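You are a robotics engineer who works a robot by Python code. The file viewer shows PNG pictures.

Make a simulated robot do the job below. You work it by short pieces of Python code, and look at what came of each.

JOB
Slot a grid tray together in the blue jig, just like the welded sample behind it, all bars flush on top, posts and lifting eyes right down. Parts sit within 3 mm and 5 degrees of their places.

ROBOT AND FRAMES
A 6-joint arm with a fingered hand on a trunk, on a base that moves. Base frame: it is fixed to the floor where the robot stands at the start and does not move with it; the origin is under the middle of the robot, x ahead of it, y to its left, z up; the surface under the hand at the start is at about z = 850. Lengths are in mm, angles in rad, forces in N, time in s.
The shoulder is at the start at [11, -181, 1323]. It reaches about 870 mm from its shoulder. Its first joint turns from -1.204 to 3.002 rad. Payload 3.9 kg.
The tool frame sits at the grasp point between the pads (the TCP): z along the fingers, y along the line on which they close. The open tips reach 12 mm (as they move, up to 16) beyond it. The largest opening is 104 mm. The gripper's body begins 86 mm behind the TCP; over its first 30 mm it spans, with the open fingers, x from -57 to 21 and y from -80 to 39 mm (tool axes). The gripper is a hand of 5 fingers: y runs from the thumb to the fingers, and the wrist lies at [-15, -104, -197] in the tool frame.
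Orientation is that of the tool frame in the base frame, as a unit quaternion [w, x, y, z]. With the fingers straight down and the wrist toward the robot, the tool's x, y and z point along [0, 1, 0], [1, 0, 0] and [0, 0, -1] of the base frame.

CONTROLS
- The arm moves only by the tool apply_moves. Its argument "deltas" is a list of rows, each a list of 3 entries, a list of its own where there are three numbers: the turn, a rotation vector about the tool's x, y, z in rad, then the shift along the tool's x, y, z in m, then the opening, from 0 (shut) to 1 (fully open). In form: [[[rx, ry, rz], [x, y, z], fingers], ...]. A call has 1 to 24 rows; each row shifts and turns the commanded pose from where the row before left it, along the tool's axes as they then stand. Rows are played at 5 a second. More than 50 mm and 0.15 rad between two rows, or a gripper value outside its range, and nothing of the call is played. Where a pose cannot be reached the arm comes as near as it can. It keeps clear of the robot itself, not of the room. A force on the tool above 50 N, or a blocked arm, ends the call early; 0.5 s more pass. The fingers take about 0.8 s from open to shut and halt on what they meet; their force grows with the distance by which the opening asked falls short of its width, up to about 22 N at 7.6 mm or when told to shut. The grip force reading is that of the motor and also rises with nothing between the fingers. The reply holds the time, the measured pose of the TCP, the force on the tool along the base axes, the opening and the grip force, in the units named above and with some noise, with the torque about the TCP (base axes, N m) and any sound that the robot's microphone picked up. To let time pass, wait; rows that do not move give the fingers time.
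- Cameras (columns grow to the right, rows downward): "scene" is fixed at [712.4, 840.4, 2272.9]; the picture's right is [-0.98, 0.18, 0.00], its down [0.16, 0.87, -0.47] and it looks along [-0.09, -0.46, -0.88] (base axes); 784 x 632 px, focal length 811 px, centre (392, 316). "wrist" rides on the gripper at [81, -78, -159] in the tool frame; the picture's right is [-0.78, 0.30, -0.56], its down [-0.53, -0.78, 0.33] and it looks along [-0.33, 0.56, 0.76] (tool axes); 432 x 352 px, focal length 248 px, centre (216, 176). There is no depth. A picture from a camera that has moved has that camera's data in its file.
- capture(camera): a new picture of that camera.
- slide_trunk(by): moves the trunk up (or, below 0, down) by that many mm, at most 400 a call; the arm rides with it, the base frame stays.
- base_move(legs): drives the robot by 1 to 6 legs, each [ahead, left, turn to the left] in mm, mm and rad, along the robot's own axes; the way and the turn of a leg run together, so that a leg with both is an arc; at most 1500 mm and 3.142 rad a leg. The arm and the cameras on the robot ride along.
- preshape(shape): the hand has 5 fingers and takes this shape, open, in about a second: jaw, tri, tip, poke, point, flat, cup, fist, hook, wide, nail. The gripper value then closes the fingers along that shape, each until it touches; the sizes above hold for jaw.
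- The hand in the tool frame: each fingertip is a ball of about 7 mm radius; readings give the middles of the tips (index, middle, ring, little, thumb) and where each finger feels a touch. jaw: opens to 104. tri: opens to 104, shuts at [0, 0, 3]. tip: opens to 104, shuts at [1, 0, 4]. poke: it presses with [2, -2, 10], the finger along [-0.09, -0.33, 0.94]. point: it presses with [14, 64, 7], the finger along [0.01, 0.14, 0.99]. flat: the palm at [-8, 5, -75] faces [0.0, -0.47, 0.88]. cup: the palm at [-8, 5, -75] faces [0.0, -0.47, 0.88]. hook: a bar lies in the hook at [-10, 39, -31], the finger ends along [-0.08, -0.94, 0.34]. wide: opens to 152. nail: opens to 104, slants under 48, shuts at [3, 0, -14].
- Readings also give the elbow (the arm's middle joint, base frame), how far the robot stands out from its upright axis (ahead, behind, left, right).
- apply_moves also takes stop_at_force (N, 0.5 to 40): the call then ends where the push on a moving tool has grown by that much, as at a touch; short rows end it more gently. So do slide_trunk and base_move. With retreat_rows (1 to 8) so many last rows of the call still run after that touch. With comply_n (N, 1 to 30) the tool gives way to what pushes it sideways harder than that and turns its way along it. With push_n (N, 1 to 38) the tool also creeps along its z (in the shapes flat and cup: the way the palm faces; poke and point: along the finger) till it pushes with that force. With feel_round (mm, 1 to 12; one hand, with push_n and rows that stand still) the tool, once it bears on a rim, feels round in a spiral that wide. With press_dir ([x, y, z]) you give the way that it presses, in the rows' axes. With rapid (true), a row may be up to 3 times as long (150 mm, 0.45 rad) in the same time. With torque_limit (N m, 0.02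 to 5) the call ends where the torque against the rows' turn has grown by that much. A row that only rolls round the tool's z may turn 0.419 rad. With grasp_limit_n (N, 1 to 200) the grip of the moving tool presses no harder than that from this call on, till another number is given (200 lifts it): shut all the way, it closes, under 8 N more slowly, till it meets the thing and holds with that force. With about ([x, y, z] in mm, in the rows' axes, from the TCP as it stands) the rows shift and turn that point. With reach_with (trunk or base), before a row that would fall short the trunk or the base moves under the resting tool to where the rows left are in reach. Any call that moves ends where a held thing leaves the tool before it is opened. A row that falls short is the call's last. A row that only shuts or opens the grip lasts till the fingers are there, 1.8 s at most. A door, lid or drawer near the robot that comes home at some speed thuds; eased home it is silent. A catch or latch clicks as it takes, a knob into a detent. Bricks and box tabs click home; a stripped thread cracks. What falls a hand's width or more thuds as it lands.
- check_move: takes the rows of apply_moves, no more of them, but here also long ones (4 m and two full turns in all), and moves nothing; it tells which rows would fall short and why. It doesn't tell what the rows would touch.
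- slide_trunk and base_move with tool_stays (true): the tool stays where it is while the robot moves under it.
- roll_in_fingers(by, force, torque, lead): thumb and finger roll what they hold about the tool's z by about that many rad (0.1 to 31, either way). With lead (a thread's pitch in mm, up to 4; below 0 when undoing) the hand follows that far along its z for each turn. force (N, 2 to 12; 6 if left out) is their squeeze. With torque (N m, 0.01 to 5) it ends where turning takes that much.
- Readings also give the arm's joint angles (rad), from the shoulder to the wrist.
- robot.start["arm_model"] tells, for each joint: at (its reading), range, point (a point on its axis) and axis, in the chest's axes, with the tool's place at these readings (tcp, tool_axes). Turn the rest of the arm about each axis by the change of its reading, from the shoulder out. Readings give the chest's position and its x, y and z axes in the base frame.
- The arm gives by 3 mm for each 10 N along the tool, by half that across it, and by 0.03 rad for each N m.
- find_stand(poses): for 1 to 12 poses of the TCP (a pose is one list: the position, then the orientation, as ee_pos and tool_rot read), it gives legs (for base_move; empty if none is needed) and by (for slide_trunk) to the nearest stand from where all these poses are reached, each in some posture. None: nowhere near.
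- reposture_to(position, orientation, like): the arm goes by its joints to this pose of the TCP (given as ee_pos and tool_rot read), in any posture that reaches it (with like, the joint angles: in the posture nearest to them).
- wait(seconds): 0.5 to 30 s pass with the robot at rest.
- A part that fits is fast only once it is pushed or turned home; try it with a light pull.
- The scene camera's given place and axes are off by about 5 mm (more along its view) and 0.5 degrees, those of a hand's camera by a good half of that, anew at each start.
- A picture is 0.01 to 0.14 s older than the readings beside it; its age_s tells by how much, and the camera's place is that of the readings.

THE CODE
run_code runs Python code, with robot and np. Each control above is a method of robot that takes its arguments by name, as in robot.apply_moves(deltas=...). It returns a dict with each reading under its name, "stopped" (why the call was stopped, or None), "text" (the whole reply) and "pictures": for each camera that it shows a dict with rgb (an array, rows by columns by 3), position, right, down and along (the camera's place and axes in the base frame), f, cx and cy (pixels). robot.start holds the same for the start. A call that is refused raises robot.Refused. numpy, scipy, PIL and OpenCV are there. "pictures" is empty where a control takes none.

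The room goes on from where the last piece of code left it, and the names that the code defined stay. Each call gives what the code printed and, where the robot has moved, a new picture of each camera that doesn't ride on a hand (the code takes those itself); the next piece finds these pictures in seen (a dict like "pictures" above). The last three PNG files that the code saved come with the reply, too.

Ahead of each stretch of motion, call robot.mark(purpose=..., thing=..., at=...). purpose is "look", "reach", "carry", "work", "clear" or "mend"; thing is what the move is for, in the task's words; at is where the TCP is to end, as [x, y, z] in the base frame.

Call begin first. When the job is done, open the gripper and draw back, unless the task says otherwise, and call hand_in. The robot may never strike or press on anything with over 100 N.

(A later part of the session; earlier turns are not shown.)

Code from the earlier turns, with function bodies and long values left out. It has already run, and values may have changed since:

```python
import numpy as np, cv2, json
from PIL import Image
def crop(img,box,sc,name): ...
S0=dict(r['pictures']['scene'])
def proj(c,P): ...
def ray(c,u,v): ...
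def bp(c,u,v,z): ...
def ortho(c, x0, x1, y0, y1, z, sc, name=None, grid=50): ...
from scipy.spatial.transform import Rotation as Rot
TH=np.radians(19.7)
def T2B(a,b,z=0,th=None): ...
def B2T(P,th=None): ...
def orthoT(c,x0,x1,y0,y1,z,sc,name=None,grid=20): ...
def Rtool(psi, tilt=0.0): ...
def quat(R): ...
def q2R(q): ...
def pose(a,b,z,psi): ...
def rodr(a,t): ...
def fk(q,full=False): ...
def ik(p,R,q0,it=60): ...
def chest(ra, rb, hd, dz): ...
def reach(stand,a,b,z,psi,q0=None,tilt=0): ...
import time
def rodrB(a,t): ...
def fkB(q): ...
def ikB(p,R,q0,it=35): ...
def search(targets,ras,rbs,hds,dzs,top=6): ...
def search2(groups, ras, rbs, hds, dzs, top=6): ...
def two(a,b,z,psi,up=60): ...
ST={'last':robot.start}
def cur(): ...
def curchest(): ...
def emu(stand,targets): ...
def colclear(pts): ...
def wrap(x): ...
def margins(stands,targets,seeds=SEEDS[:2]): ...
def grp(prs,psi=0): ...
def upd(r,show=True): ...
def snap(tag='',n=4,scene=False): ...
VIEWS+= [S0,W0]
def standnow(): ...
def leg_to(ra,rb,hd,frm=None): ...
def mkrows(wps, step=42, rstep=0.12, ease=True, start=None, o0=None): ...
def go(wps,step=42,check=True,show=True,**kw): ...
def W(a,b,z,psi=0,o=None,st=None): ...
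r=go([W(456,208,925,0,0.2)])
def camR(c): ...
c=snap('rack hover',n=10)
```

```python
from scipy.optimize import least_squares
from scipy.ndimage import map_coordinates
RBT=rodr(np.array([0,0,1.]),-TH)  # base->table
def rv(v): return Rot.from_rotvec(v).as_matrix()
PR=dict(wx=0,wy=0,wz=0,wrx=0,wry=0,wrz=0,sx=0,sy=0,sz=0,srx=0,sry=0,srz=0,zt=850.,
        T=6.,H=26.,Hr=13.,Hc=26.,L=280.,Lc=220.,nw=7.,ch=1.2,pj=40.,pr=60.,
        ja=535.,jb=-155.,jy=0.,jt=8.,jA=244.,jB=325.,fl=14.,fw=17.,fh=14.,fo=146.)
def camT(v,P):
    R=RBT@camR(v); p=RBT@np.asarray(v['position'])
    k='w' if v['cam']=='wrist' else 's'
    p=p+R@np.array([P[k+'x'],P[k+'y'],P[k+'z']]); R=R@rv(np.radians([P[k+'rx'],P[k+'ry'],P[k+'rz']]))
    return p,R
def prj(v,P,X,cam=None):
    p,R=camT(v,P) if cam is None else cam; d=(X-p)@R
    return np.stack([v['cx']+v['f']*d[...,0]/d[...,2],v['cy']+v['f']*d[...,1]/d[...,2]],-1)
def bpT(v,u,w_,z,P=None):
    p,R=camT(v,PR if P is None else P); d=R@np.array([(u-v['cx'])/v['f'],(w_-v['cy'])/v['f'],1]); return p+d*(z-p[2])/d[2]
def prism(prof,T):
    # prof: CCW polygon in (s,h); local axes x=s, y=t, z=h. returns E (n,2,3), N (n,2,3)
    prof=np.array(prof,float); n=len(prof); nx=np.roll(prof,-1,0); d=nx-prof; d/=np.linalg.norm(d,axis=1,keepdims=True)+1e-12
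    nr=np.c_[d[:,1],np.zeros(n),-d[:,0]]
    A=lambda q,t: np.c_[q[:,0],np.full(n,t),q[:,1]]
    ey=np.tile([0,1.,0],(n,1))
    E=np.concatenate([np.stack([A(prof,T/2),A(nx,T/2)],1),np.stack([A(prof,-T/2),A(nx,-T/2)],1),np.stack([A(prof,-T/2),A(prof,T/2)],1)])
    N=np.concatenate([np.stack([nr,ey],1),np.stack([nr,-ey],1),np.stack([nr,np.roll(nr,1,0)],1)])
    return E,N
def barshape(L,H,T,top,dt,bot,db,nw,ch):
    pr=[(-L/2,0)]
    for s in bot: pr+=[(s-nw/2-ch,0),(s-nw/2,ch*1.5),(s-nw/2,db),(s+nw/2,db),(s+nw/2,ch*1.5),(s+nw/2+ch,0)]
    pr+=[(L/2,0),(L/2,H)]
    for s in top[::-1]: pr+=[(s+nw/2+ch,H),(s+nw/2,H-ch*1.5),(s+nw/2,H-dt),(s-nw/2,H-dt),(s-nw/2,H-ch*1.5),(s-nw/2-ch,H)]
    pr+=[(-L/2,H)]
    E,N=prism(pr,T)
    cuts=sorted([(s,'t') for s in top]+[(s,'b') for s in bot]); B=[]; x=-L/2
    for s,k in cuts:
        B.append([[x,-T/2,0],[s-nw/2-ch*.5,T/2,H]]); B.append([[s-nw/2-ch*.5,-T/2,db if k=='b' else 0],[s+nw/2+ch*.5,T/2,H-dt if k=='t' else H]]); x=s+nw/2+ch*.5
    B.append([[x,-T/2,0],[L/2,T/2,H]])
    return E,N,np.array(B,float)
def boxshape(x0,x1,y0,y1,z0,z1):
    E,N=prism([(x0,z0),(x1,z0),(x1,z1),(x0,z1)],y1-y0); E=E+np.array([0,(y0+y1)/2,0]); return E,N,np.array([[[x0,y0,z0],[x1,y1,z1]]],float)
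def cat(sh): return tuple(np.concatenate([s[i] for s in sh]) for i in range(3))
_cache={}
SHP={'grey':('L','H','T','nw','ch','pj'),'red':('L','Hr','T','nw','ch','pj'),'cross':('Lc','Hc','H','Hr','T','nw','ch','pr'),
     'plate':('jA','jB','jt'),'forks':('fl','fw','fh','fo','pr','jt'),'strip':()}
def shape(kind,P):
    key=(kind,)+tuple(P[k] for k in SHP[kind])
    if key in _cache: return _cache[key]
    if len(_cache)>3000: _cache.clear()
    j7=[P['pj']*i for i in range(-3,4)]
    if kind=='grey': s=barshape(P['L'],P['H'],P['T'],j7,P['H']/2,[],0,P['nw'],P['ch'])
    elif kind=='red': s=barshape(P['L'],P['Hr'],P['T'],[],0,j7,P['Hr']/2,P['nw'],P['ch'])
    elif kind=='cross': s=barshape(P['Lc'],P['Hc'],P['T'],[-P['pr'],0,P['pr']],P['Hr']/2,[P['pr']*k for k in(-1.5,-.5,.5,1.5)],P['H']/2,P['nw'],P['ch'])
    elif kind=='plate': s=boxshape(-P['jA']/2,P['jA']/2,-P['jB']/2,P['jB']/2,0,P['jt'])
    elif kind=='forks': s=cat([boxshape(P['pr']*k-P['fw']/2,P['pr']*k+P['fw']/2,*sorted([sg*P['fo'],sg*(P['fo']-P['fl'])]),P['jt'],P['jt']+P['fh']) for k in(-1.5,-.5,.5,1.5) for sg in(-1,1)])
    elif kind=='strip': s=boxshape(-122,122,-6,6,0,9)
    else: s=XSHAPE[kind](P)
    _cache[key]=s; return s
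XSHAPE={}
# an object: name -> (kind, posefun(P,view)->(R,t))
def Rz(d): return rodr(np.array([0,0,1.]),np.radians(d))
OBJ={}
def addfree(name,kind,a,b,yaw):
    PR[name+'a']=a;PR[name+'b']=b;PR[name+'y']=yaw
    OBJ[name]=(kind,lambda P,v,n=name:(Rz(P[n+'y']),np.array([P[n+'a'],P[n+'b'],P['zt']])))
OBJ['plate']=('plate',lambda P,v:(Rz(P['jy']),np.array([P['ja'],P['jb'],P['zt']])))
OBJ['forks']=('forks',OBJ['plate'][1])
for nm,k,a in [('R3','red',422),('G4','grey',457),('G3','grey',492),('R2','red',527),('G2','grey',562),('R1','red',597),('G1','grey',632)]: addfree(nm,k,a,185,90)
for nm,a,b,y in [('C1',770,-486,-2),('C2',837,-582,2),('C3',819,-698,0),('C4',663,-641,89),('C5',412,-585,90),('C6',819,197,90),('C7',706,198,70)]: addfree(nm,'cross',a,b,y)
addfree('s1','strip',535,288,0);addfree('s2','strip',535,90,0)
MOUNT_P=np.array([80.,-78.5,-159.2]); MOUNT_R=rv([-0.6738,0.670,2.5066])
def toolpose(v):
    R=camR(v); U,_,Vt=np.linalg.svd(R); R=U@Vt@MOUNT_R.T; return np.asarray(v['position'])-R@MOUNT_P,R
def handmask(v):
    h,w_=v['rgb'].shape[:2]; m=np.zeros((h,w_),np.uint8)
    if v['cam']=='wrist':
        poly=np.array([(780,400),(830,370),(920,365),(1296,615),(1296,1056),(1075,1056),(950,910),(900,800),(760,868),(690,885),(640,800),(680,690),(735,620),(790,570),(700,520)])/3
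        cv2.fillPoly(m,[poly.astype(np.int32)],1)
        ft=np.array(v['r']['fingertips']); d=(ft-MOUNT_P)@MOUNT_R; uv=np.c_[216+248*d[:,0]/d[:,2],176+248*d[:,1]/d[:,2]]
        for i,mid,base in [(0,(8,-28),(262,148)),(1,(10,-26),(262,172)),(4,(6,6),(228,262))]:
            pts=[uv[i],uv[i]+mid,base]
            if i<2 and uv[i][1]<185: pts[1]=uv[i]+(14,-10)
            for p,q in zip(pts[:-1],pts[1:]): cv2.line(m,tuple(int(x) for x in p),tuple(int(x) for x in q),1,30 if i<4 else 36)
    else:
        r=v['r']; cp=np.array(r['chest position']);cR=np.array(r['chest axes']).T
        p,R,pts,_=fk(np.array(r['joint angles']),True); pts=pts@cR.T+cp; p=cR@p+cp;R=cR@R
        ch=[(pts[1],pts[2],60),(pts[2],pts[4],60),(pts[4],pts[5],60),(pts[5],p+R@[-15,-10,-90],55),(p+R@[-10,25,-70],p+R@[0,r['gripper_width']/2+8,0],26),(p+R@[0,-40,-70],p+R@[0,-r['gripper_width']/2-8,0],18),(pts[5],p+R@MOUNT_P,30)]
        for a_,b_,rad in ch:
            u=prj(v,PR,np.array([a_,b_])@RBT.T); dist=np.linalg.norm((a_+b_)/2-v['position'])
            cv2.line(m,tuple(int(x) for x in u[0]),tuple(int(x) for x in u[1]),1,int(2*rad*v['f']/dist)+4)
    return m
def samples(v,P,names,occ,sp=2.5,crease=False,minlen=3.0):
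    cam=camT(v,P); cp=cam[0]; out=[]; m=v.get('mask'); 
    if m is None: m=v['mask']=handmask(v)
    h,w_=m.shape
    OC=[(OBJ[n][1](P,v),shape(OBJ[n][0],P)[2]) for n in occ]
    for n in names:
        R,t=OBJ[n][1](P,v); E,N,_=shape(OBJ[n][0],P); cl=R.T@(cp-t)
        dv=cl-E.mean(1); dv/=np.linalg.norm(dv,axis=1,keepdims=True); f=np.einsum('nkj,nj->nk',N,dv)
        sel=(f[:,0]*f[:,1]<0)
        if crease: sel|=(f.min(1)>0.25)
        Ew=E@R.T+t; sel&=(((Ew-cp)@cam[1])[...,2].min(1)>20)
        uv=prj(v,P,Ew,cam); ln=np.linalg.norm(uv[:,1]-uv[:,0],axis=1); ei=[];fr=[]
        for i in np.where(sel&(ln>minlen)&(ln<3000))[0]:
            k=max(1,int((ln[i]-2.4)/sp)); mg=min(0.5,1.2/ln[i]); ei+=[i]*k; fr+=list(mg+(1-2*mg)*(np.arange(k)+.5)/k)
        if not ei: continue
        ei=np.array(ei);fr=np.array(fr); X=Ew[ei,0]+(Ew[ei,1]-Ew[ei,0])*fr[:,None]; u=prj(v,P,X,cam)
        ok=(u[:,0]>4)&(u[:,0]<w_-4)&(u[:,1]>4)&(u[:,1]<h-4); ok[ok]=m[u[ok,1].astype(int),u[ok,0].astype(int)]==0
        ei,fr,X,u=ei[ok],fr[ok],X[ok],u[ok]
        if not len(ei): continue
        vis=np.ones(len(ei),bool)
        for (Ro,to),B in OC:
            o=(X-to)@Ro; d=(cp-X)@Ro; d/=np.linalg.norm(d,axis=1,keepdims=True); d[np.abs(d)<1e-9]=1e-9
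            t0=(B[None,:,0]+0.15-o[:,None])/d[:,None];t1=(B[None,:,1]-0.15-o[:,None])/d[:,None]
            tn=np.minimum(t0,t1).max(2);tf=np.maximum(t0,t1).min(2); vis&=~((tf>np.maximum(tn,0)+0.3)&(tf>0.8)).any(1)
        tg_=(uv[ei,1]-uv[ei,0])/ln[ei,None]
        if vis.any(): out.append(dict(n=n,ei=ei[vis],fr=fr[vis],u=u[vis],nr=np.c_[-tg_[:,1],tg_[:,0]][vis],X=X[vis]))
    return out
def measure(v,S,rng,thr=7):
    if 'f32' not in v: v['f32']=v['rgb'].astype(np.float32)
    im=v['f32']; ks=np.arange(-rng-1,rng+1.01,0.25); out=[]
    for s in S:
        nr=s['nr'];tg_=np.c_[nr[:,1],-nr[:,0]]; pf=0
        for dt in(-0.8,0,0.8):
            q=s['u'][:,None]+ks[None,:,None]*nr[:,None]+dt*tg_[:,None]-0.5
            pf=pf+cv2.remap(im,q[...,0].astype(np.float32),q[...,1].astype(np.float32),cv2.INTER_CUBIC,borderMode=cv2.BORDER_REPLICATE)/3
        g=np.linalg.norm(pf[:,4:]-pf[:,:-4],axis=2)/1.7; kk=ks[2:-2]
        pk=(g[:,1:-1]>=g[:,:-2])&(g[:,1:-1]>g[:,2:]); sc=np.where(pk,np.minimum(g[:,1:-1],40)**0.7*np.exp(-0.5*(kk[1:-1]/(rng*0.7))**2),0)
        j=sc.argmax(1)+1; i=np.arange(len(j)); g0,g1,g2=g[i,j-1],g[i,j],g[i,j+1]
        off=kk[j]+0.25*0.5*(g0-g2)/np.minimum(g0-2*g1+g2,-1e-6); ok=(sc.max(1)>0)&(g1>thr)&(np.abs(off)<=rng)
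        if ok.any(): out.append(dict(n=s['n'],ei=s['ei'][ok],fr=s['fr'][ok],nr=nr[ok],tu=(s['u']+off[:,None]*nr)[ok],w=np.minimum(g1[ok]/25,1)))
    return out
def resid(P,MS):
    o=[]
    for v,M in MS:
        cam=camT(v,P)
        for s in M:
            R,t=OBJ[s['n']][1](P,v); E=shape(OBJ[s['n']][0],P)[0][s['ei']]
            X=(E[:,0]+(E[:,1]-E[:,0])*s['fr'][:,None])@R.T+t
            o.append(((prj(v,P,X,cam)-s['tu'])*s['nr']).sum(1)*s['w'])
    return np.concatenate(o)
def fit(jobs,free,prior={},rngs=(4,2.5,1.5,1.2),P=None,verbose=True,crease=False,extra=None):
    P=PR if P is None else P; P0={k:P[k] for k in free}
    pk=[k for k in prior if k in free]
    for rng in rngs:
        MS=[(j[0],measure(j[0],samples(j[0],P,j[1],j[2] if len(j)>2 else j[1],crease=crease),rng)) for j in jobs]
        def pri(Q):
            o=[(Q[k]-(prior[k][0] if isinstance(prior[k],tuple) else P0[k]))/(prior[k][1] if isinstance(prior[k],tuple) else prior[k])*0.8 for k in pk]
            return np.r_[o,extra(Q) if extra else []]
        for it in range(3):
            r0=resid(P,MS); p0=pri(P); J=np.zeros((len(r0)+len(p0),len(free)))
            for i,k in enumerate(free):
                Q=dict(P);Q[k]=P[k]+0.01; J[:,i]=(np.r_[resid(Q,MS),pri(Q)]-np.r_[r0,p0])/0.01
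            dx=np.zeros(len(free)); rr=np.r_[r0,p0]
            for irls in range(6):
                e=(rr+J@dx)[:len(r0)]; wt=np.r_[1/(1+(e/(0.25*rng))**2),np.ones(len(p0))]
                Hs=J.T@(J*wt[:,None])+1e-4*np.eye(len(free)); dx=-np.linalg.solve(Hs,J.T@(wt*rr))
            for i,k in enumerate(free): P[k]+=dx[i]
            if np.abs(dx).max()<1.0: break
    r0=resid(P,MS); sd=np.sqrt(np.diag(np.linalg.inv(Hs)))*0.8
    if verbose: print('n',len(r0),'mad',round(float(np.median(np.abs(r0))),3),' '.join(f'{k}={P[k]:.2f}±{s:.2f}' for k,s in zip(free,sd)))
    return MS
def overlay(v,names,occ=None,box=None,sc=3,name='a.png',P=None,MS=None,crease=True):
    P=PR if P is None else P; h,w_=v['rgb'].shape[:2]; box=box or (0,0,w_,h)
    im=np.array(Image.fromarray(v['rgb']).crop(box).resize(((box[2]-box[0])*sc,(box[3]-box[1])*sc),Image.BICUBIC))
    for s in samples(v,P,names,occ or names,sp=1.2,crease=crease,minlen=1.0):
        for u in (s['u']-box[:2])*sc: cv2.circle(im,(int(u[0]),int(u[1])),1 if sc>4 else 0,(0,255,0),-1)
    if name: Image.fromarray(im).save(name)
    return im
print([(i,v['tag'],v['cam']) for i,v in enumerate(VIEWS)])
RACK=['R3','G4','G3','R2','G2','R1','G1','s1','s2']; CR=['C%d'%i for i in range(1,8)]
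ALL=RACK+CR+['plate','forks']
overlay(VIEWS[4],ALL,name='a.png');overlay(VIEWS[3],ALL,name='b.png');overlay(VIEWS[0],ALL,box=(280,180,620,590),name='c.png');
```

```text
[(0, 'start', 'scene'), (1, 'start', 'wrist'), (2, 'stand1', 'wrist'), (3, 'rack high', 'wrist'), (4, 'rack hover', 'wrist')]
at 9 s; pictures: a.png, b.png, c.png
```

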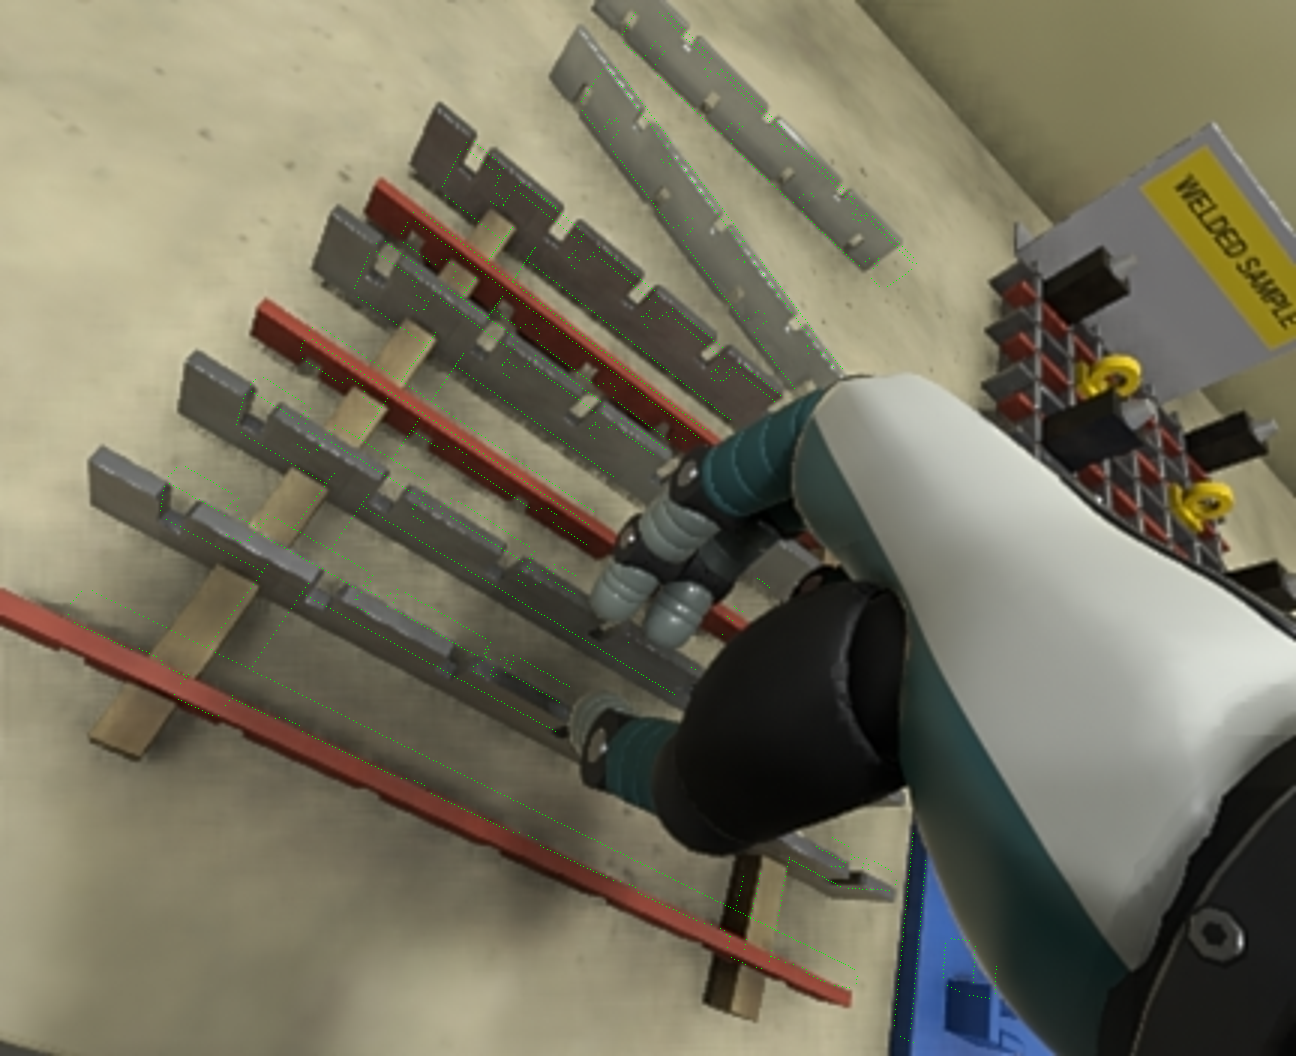

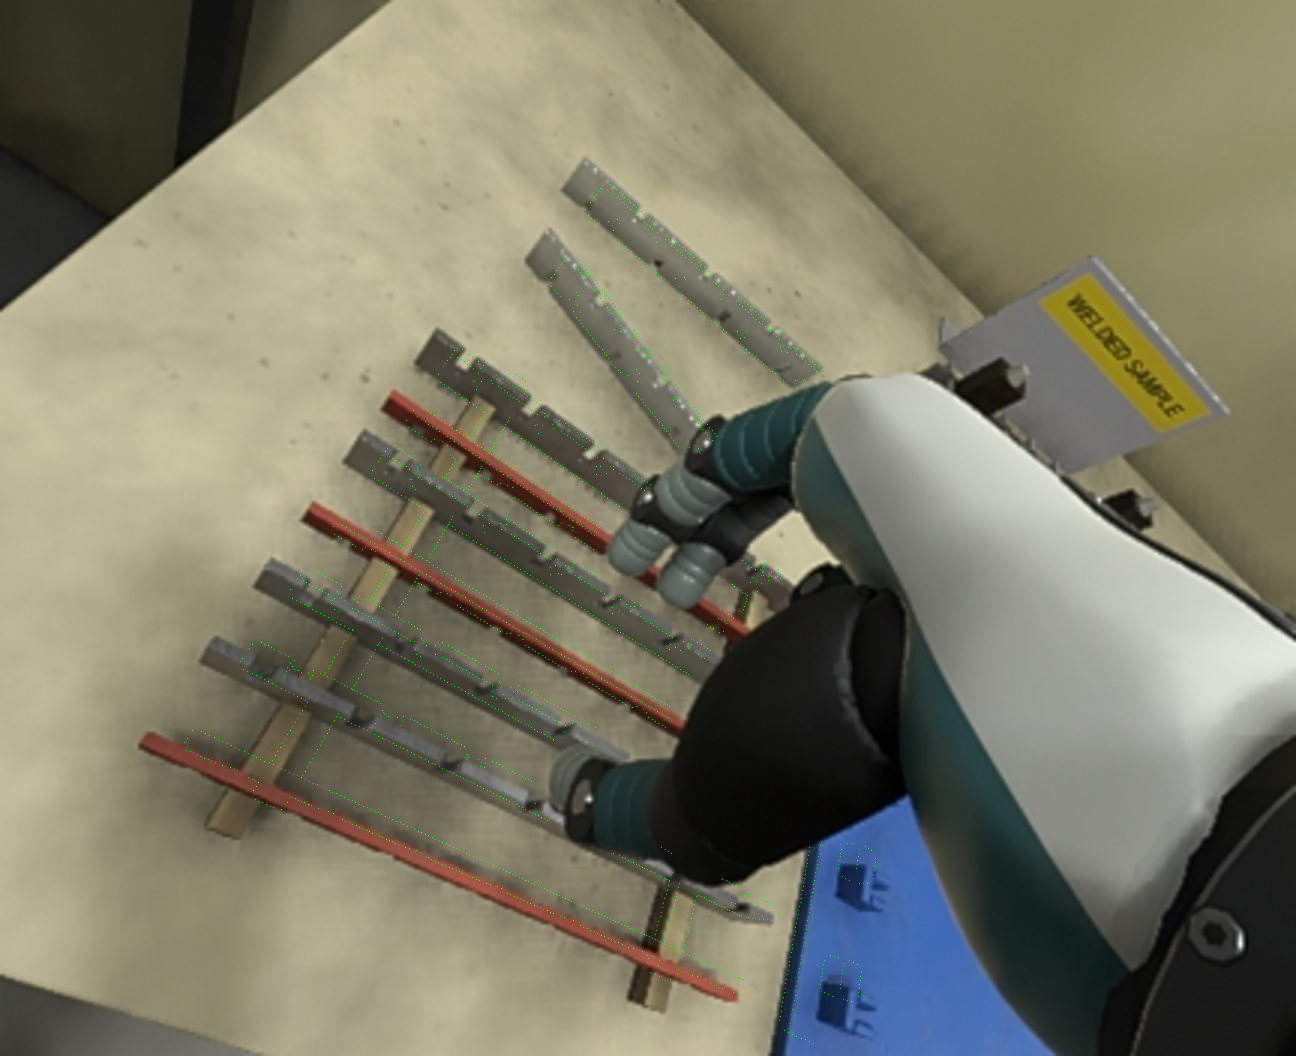

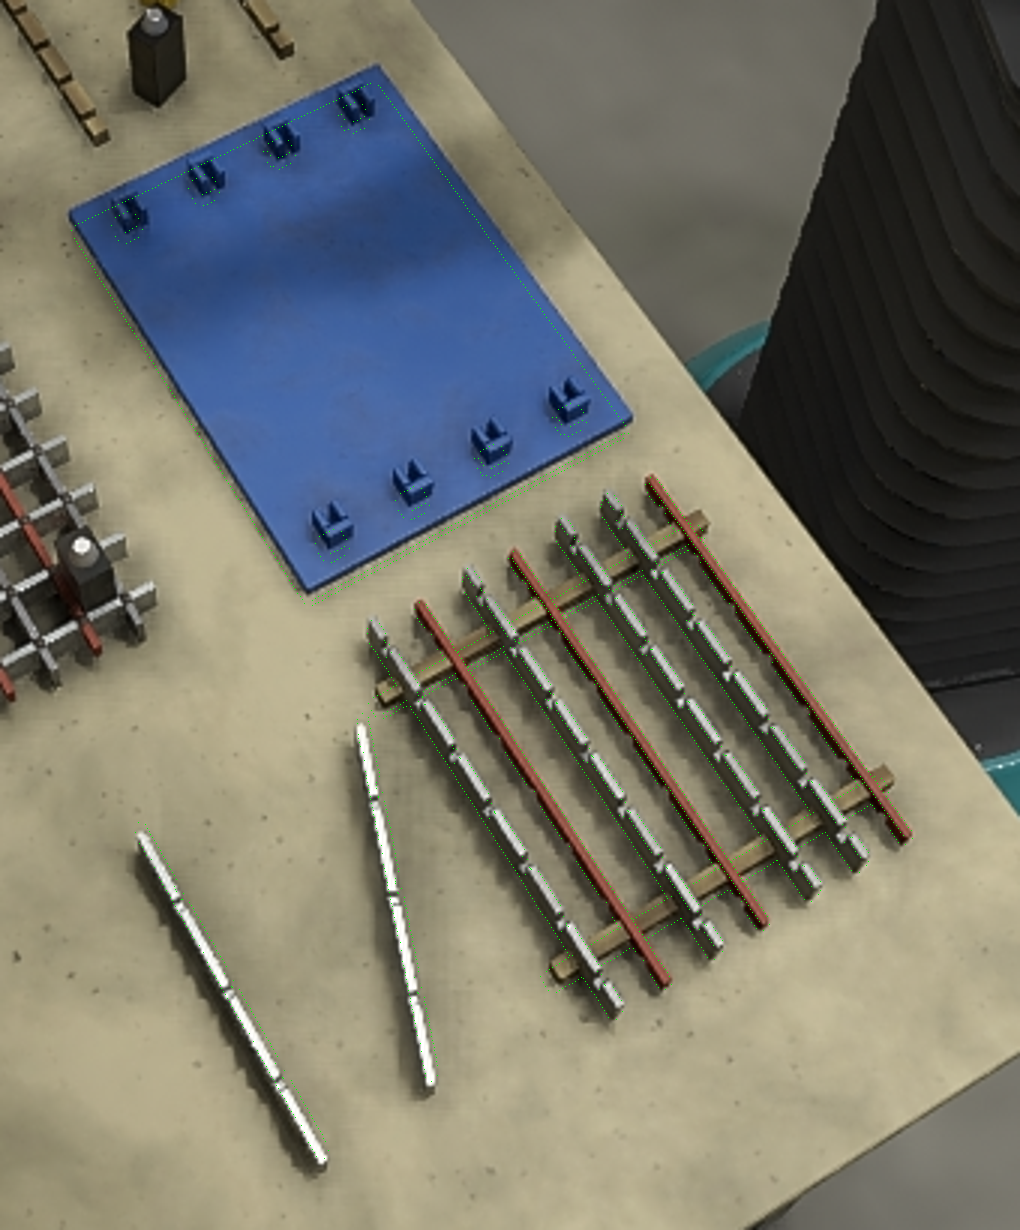

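```python
def z6(u,v_): return (20+u/6,20+v_/6)
def z3(u,v_): return (u/3,v_/3)
def zs(u,v_): return (280+u/3,180+v_/3)
def pt(n,s,t,h):
    def f(P,v):
        k=OBJ[n][0]; L=P['Lc'] if k=='cross' else P['L']; H={'grey':P['H'],'red':P['Hr'],'cross':P['Hc']}[k]
        R,tt=OBJ[n][1](P,v); return R@np.array([s*L/2,t*P['T']/2,h*H])+tt
    return f
def pl(sa,sb,h):
    def f(P,v):
        R,tt=OBJ['plate'][1](P,v); return R@np.array([sa*P['jA']/2,sb*P['jB']/2,h*P['jt']])+tt
    return f
# local t=+1 is toward -a (near) for yaw 90
OBS=[(4,pt('G4',1,-1,1),z6(83,773)),(4,pt('G4',1,1,1),z6(57,803)),(4,pt('G4',1,1,0),z6(62,888)),(4,pt('G3',1,-1,1),z6(272,580)),(4,pt('G3',1,1,0),z6(237,703)),
(4,pt('R2',1,-1,1),z6(412,478)),(4,pt('R2',1,1,0),z6(380,547)),(4,pt('G2',1,-1,1),z6(557,290)),(4,pt('G2',1,1,0),z6(505,415)),(4,pt('R1',1,-1,1),z6(642,236)),(4,pt('R1',1,1,0),z6(610,303)),
(4,pt('G1',1,-1,1),z6(760,85)),(4,pt('G1',1,1,0),z6(700,212)),(4,pt('G4',-1,1,1),z3(894,899)),(4,pt('R3',-1,1,1),z3(850,1005)),
(4,pt('C7',1,-1,1),z3(582,25)),(4,pt('C7',1,1,0),z3(549,77)),(4,pt('C6',-1,-1,1),z3(903,241)),(4,pt('C6',-1,1,0),z3(864,271)),
(3,pt('G4',1,-1,1),z3(213,635)),(3,pt('G4',1,1,0),z3(200,660)),(3,pt('G3',1,-1,1),z3(272,558)),(3,pt('G3',1,1,0),z3(253,587)),(3,pt('R2',1,-1,1),z3(313,502)),(3,pt('R2',1,1,0),z3(303,520)),
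(3,pt('G2',1,-1,1),z3(365,430)),(3,pt('G2',1,1,0),z3(343,462)),(3,pt('R1',1,-1,1),z3(393,391)),(3,pt('G1',1,-1,1),z3(437,328)),(3,pt('G1',1,1,0),z3(415,360)),(3,pt('R3',1,-1,1),z3(148,732)),(3,pt('R3',-1,1,1),z3(736,1001)),(3,pt('G4',-1,1,1),z3(772,922)),
(3,pt('C7',1,-1,1),z3(549,228)),(3,pt('C7',1,1,0),z3(525,261)),(3,pt('C6',1,-1,1),z3(586,157)),(3,pt('C6',1,1,0),z3(561,190)),(3,pt('C6',-1,-1,1),z3(821,369)),(3,pt('C6',-1,1,0),z3(795,388)),
(1,pl(1,-1,1),z3(384,634)),(1,pl(-1,-1,1),z3(322,1029)),(1,pt('C1',1,0,1),z3(594,427)),(1,pt('C1',-1,0,1),z3(573,654)),(1,pt('C5',1,0,1),z3(541,999)),(1,pt('C5',-1,0,1),z3(778,971)),
(0,pl(1,-1,1),zs(69,211)),(0,pl(-1,-1,1),zs(378,65)),(0,pl(-1,1,1),zs(633,416)),(0,pl(1,1,1),zs(306,588)),
(0,pt('R3',-1,0,1),zs(651,477)),(0,pt('R3',1,0,1),zs(908,835)),(0,pt('R2',-1,0,1),zs(514,550)),(0,pt('R2',1,0,1),zs(765,921)),(0,pt('R1',-1,0,1),zs(419,601)),(0,pt('R1',1,0,1),zs(666,982)),
(0,pt('C6',-1,0,1),zs(141,833)),(0,pt('C6',1,0,1),zs(324,1161)),(0,pt('C7',-1,0,1),zs(361,727)),(0,pt('C7',1,0,1),zs(431,1086)),
(0,pt('C1',1,0,1),(60+436/4,60+703/4)),(0,pt('C1',-1,0,1),(60+823/4,60+542/4)),(0,pt('C5',1,0,1),(60+1243/4,60+370/4)),(0,pt('C5',-1,0,1),(60+1076/4,60+114/4))]
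CAMP={k:(0,3.) for k in('wx','wy','wz')}|{k:(0,.3) for k in('wrx','wry','wrz')}|{k:(0,6.) for k in('sx','sy','sz')}|{k:(0,.5) for k in('srx','sry','srz')}
free=list(CAMP)+['zt','H','Hr','Hc','L','Lc','ja','jb','jy','jA','jB']+[n+k for n in RACK[:7]+['C1','C5','C6','C7'] for k in 'aby']
x0=np.array([PR[k] for k in free],float)
def f(x):
    P=dict(PR);P.update(zip(free,x)); o=[]
    for vi,g,uv in OBS: o+=list(prj(VIEWS[vi],P,g(P,VIEWS[vi]))-uv)
    o+=[P[k]/CAMP[k][1]*0.5 for k in CAMP]
    o+=[(P[n+'y']-P['R3y'])*2 for n in RACK[:7]]+[(P['zt']-850)/10]
    return np.array(o)
s=least_squares(f,x0,loss='soft_l1',f_scale=0.5); PR.update(zip(free,s.x))
print(' '.join(f'{k}={PR[k]:.1f}' for k in free)); print(np.abs(s.fun[:2*len(OBS)]).reshape(-1,2).max(1).round(1))
```

```text
wx=0.9 wy=-1.2 wz=5.2 wrx=-0.2 wry=-0.2 wrz=0.5 sx=2.1 sy=0.1 sz=0.6 srx=-0.2 sry=0.3 srz=-0.2 zt=853.8 H=27.4 Hr=13.8 Hc=25.0 L=280.5 Lc=217.5 ja=523.8 jb=-150.5 jy=-0.0 jA=247.2 jB=325.3 R3a=417.1 R3b=196.7 R3y=89.8 G4a=452.6 G4b=197.1 G4y=89.9 G3a=487.8 G3b=196.8 G3y=89.8 R2a=522.5 R2b=196.8 R2y=89.7 G2a=559.1 G2b=196.6 G2y=89.8 R1a=592.9 R1b=196.5 R1y=89.7 G1a=629.8 G1b=196.2 G1y=89.8 C1a=763.6 C1b=-467.7 C1y=-2.2 C5a=409.3 C5b=-561.3 C5y=90.9 C6a=813.3 C6b=215.2 C6y=88.7 C7a=704.8 C7b=216.2 C7y=70.1
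[1.4 0.2 0.1 1.2 0.  0.5 0.4 0.5 0.1 0.3 0.7 0.2 0.8 1.  0.4 0.2 2.3 1.1
 1.4 0.3 1.6 0.3 0.8 0.1 1.4 0.6 0.3 0.3 0.2 1.1 0.3 1.6 1.5 0.4 0.8 0.6
 0.5 0.5 0.3 0.3 0.3 0.8 1.1 0.2 0.6 0.2 0.4 0.2 0.3 0.6 1.4 0.4 1.9 0.5
 1.4 1.9 0.2 0.2 0.6 0.1 0.5 0.4 6.5]
at 9 s; pictures: none, as the robot has not moved
```

```python
old={'C2':(837,-582),'C3':(819,-698),'C4':(663,-641)}
def rebp(a,b,z,z2):
    uv=proj(S0,T2B(a,b,z)); return bpT(S0,uv[0],uv[1],z2)
for n,(a,b) in old.items():
    X=rebp(a,b,875,PR['zt']+26); PR[n+'a'],PR[n+'b']=X[:2]
for n,b in(('s1',288),('s2',90)):
    X=rebp(534,b,875,PR['zt']+9); PR[n+'a'],PR[n+'b']=X[:2]
X=rebp(848,-166.5,875,PR['zt']+26); PR['ma'],PR['mb'],PR['my']=X[0],X[1],0
def ingrid(pre,da,db,yaw,dz):
    def f(P,v):
        R=Rz(P[pre+'y']); z=P['zt']+(P['jt'] if pre=='j' else 0)+dz(P)
        return R@Rz(yaw),np.array([P[pre+'a'],P[pre+'b'],z])+R@np.array([da*P['pr'],db*P['pj'],0])
    return f
SAMP=[]
for pre in 'mj':
    for i in range(4): OBJ[f'{pre}G{i}']=('grey',ingrid(pre,i-1.5,0,90,lambda P:0))
    for i in range(7): OBJ[f'{pre}C{i}']=('cross',ingrid(pre,0,3-i,0,lambda P:P['H']-P['Hc']))
    for i in range(3): OBJ[f'{pre}R{i}']=('red',ingrid(pre,i-1,0,90,lambda P:P['H']-P['Hr']))
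SAMP=[n for n in OBJ if n[0]=='m']
PR['Hc']=26;PR['Lc']=220;PR['fo']=146
S1=snap('scene hover',scene=True)
BARS=RACK[:7]
jobs=[(VIEWS[0],BARS+CR+['plate'],ALL),(VIEWS[1],['C1','C2','C4','C5','plate'],ALL),(VIEWS[2],BARS+['C7'],ALL),(VIEWS[3],BARS+['C6','C7','plate'],ALL),(VIEWS[4],BARS+['C6','C7','plate'],ALL)]
t0=time.time()
fit([(VIEWS[0],['C2','C3','C4']+SAMP)],[n+k for n in('C2','C3','C4','m') for k in 'aby'],rngs=(3,2,1.5))
free=list(CAMP)+['zt','T','H','Hr','Hc','L','Lc','nw','pj','pr','ja','jb','jy','jA','jB','jt']+[n+k for n in BARS+CR for k in 'aby']
MS=fit(jobs,free,CAMP|{'jt':(8,3)},rngs=(2.5,1.5,1.2)); print(time.time()-t0)
overlay(VIEWS[4],ALL+SAMP,name='a.png',box=(0,0,320,352),sc=5);overlay(VIEWS[1],ALL+SAMP,name='b.png',box=(0,0,300,352),sc=5);overlay(VIEWS[0],ALL+SAMP,box=(80,80,500,450),sc=4,name='c.png');
```

```text
n 1136 mad 0.302 C2a=830.56±0.91 C2b=-559.91±0.32 C2y=2.43±0.29 C3a=813.15±0.92 C3b=-674.55±0.36 C3y=0.50±0.34 C4a=659.88±0.40 C4b=-620.58±4.18 C4y=89.02±0.28 ma=841.46±0.11 mb=-149.92±0.11 my=-0.05±0.06
n 3512 mad 0.177 wx=2.04±2.28 wy=-4.42±2.02 wz=3.09±2.59 wrx=-0.88±0.07 wry=0.13±0.10 wrz=0.61±0.08 sx=-4.02±3.58 sy=1.90±4.22 sz=2.74±3.19 srx=-0.04±0.14 sry=0.56±0.12 srz=0.23±0.09 zt=851.30±2.79 T=4.31±0.11 H=32.05±0.27 Hr=19.19±0.31 Hc=29.83±0.22 L=286.40±0.63 Lc=219.21±0.67 nw=6.13±0.21 pj=40.93±0.11 pr=59.86±0.25 ja=521.26±2.19 jb=-153.18±2.03 jy=-0.44±0.11 jA=246.89±0.67 jB=325.38±1.01 jt=13.54±1.53 R3a=416.14±2.29 R3b=193.15±1.93 R3y=89.24±0.11 G4a=452.12±2.30 G4b=194.22±1.89 G4y=89.19±0.11 G3a=487.84±2.32 G3b=193.66±1.94 G3y=89.10±0.12 R2a=522.58±2.33 R2b=192.82±2.00 R2y=89.15±0.13 G2a=558.92±2.35 G2b=192.59±2.04 G2y=88.86±0.15 R1a=592.64±2.37 R1b=191.85±2.14 R1y=88.88±0.14 G1a=631.09±2.38 G1b=191.38±2.16 G1y=89.68±0.15 C1a=758.81±2.63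 C1b=-472.76±2.60 C1y=-2.39±0.28 C2a=824.32±2.76 C2b=-566.83±2.82 C2y=1.80±0.28 C3a=805.46±2.87 C3b=-681.61±2.98 C3y=0.02±0.33 C4a=651.89±2.54 C4b=-625.52±4.65 C4y=88.58±0.28 C5a=403.63±2.34 C5b=-567.73±3.17 C5y=90.74±0.28 C6a=814.19±2.55 C6b=209.68±2.48 C6y=88.58±0.20 C7a=704.11±2.46 C7b=211.56±2.29 C7y=69.20±0.18
6.916592359542847
at 9 s; pictures: a.png, b.png, c.png
```

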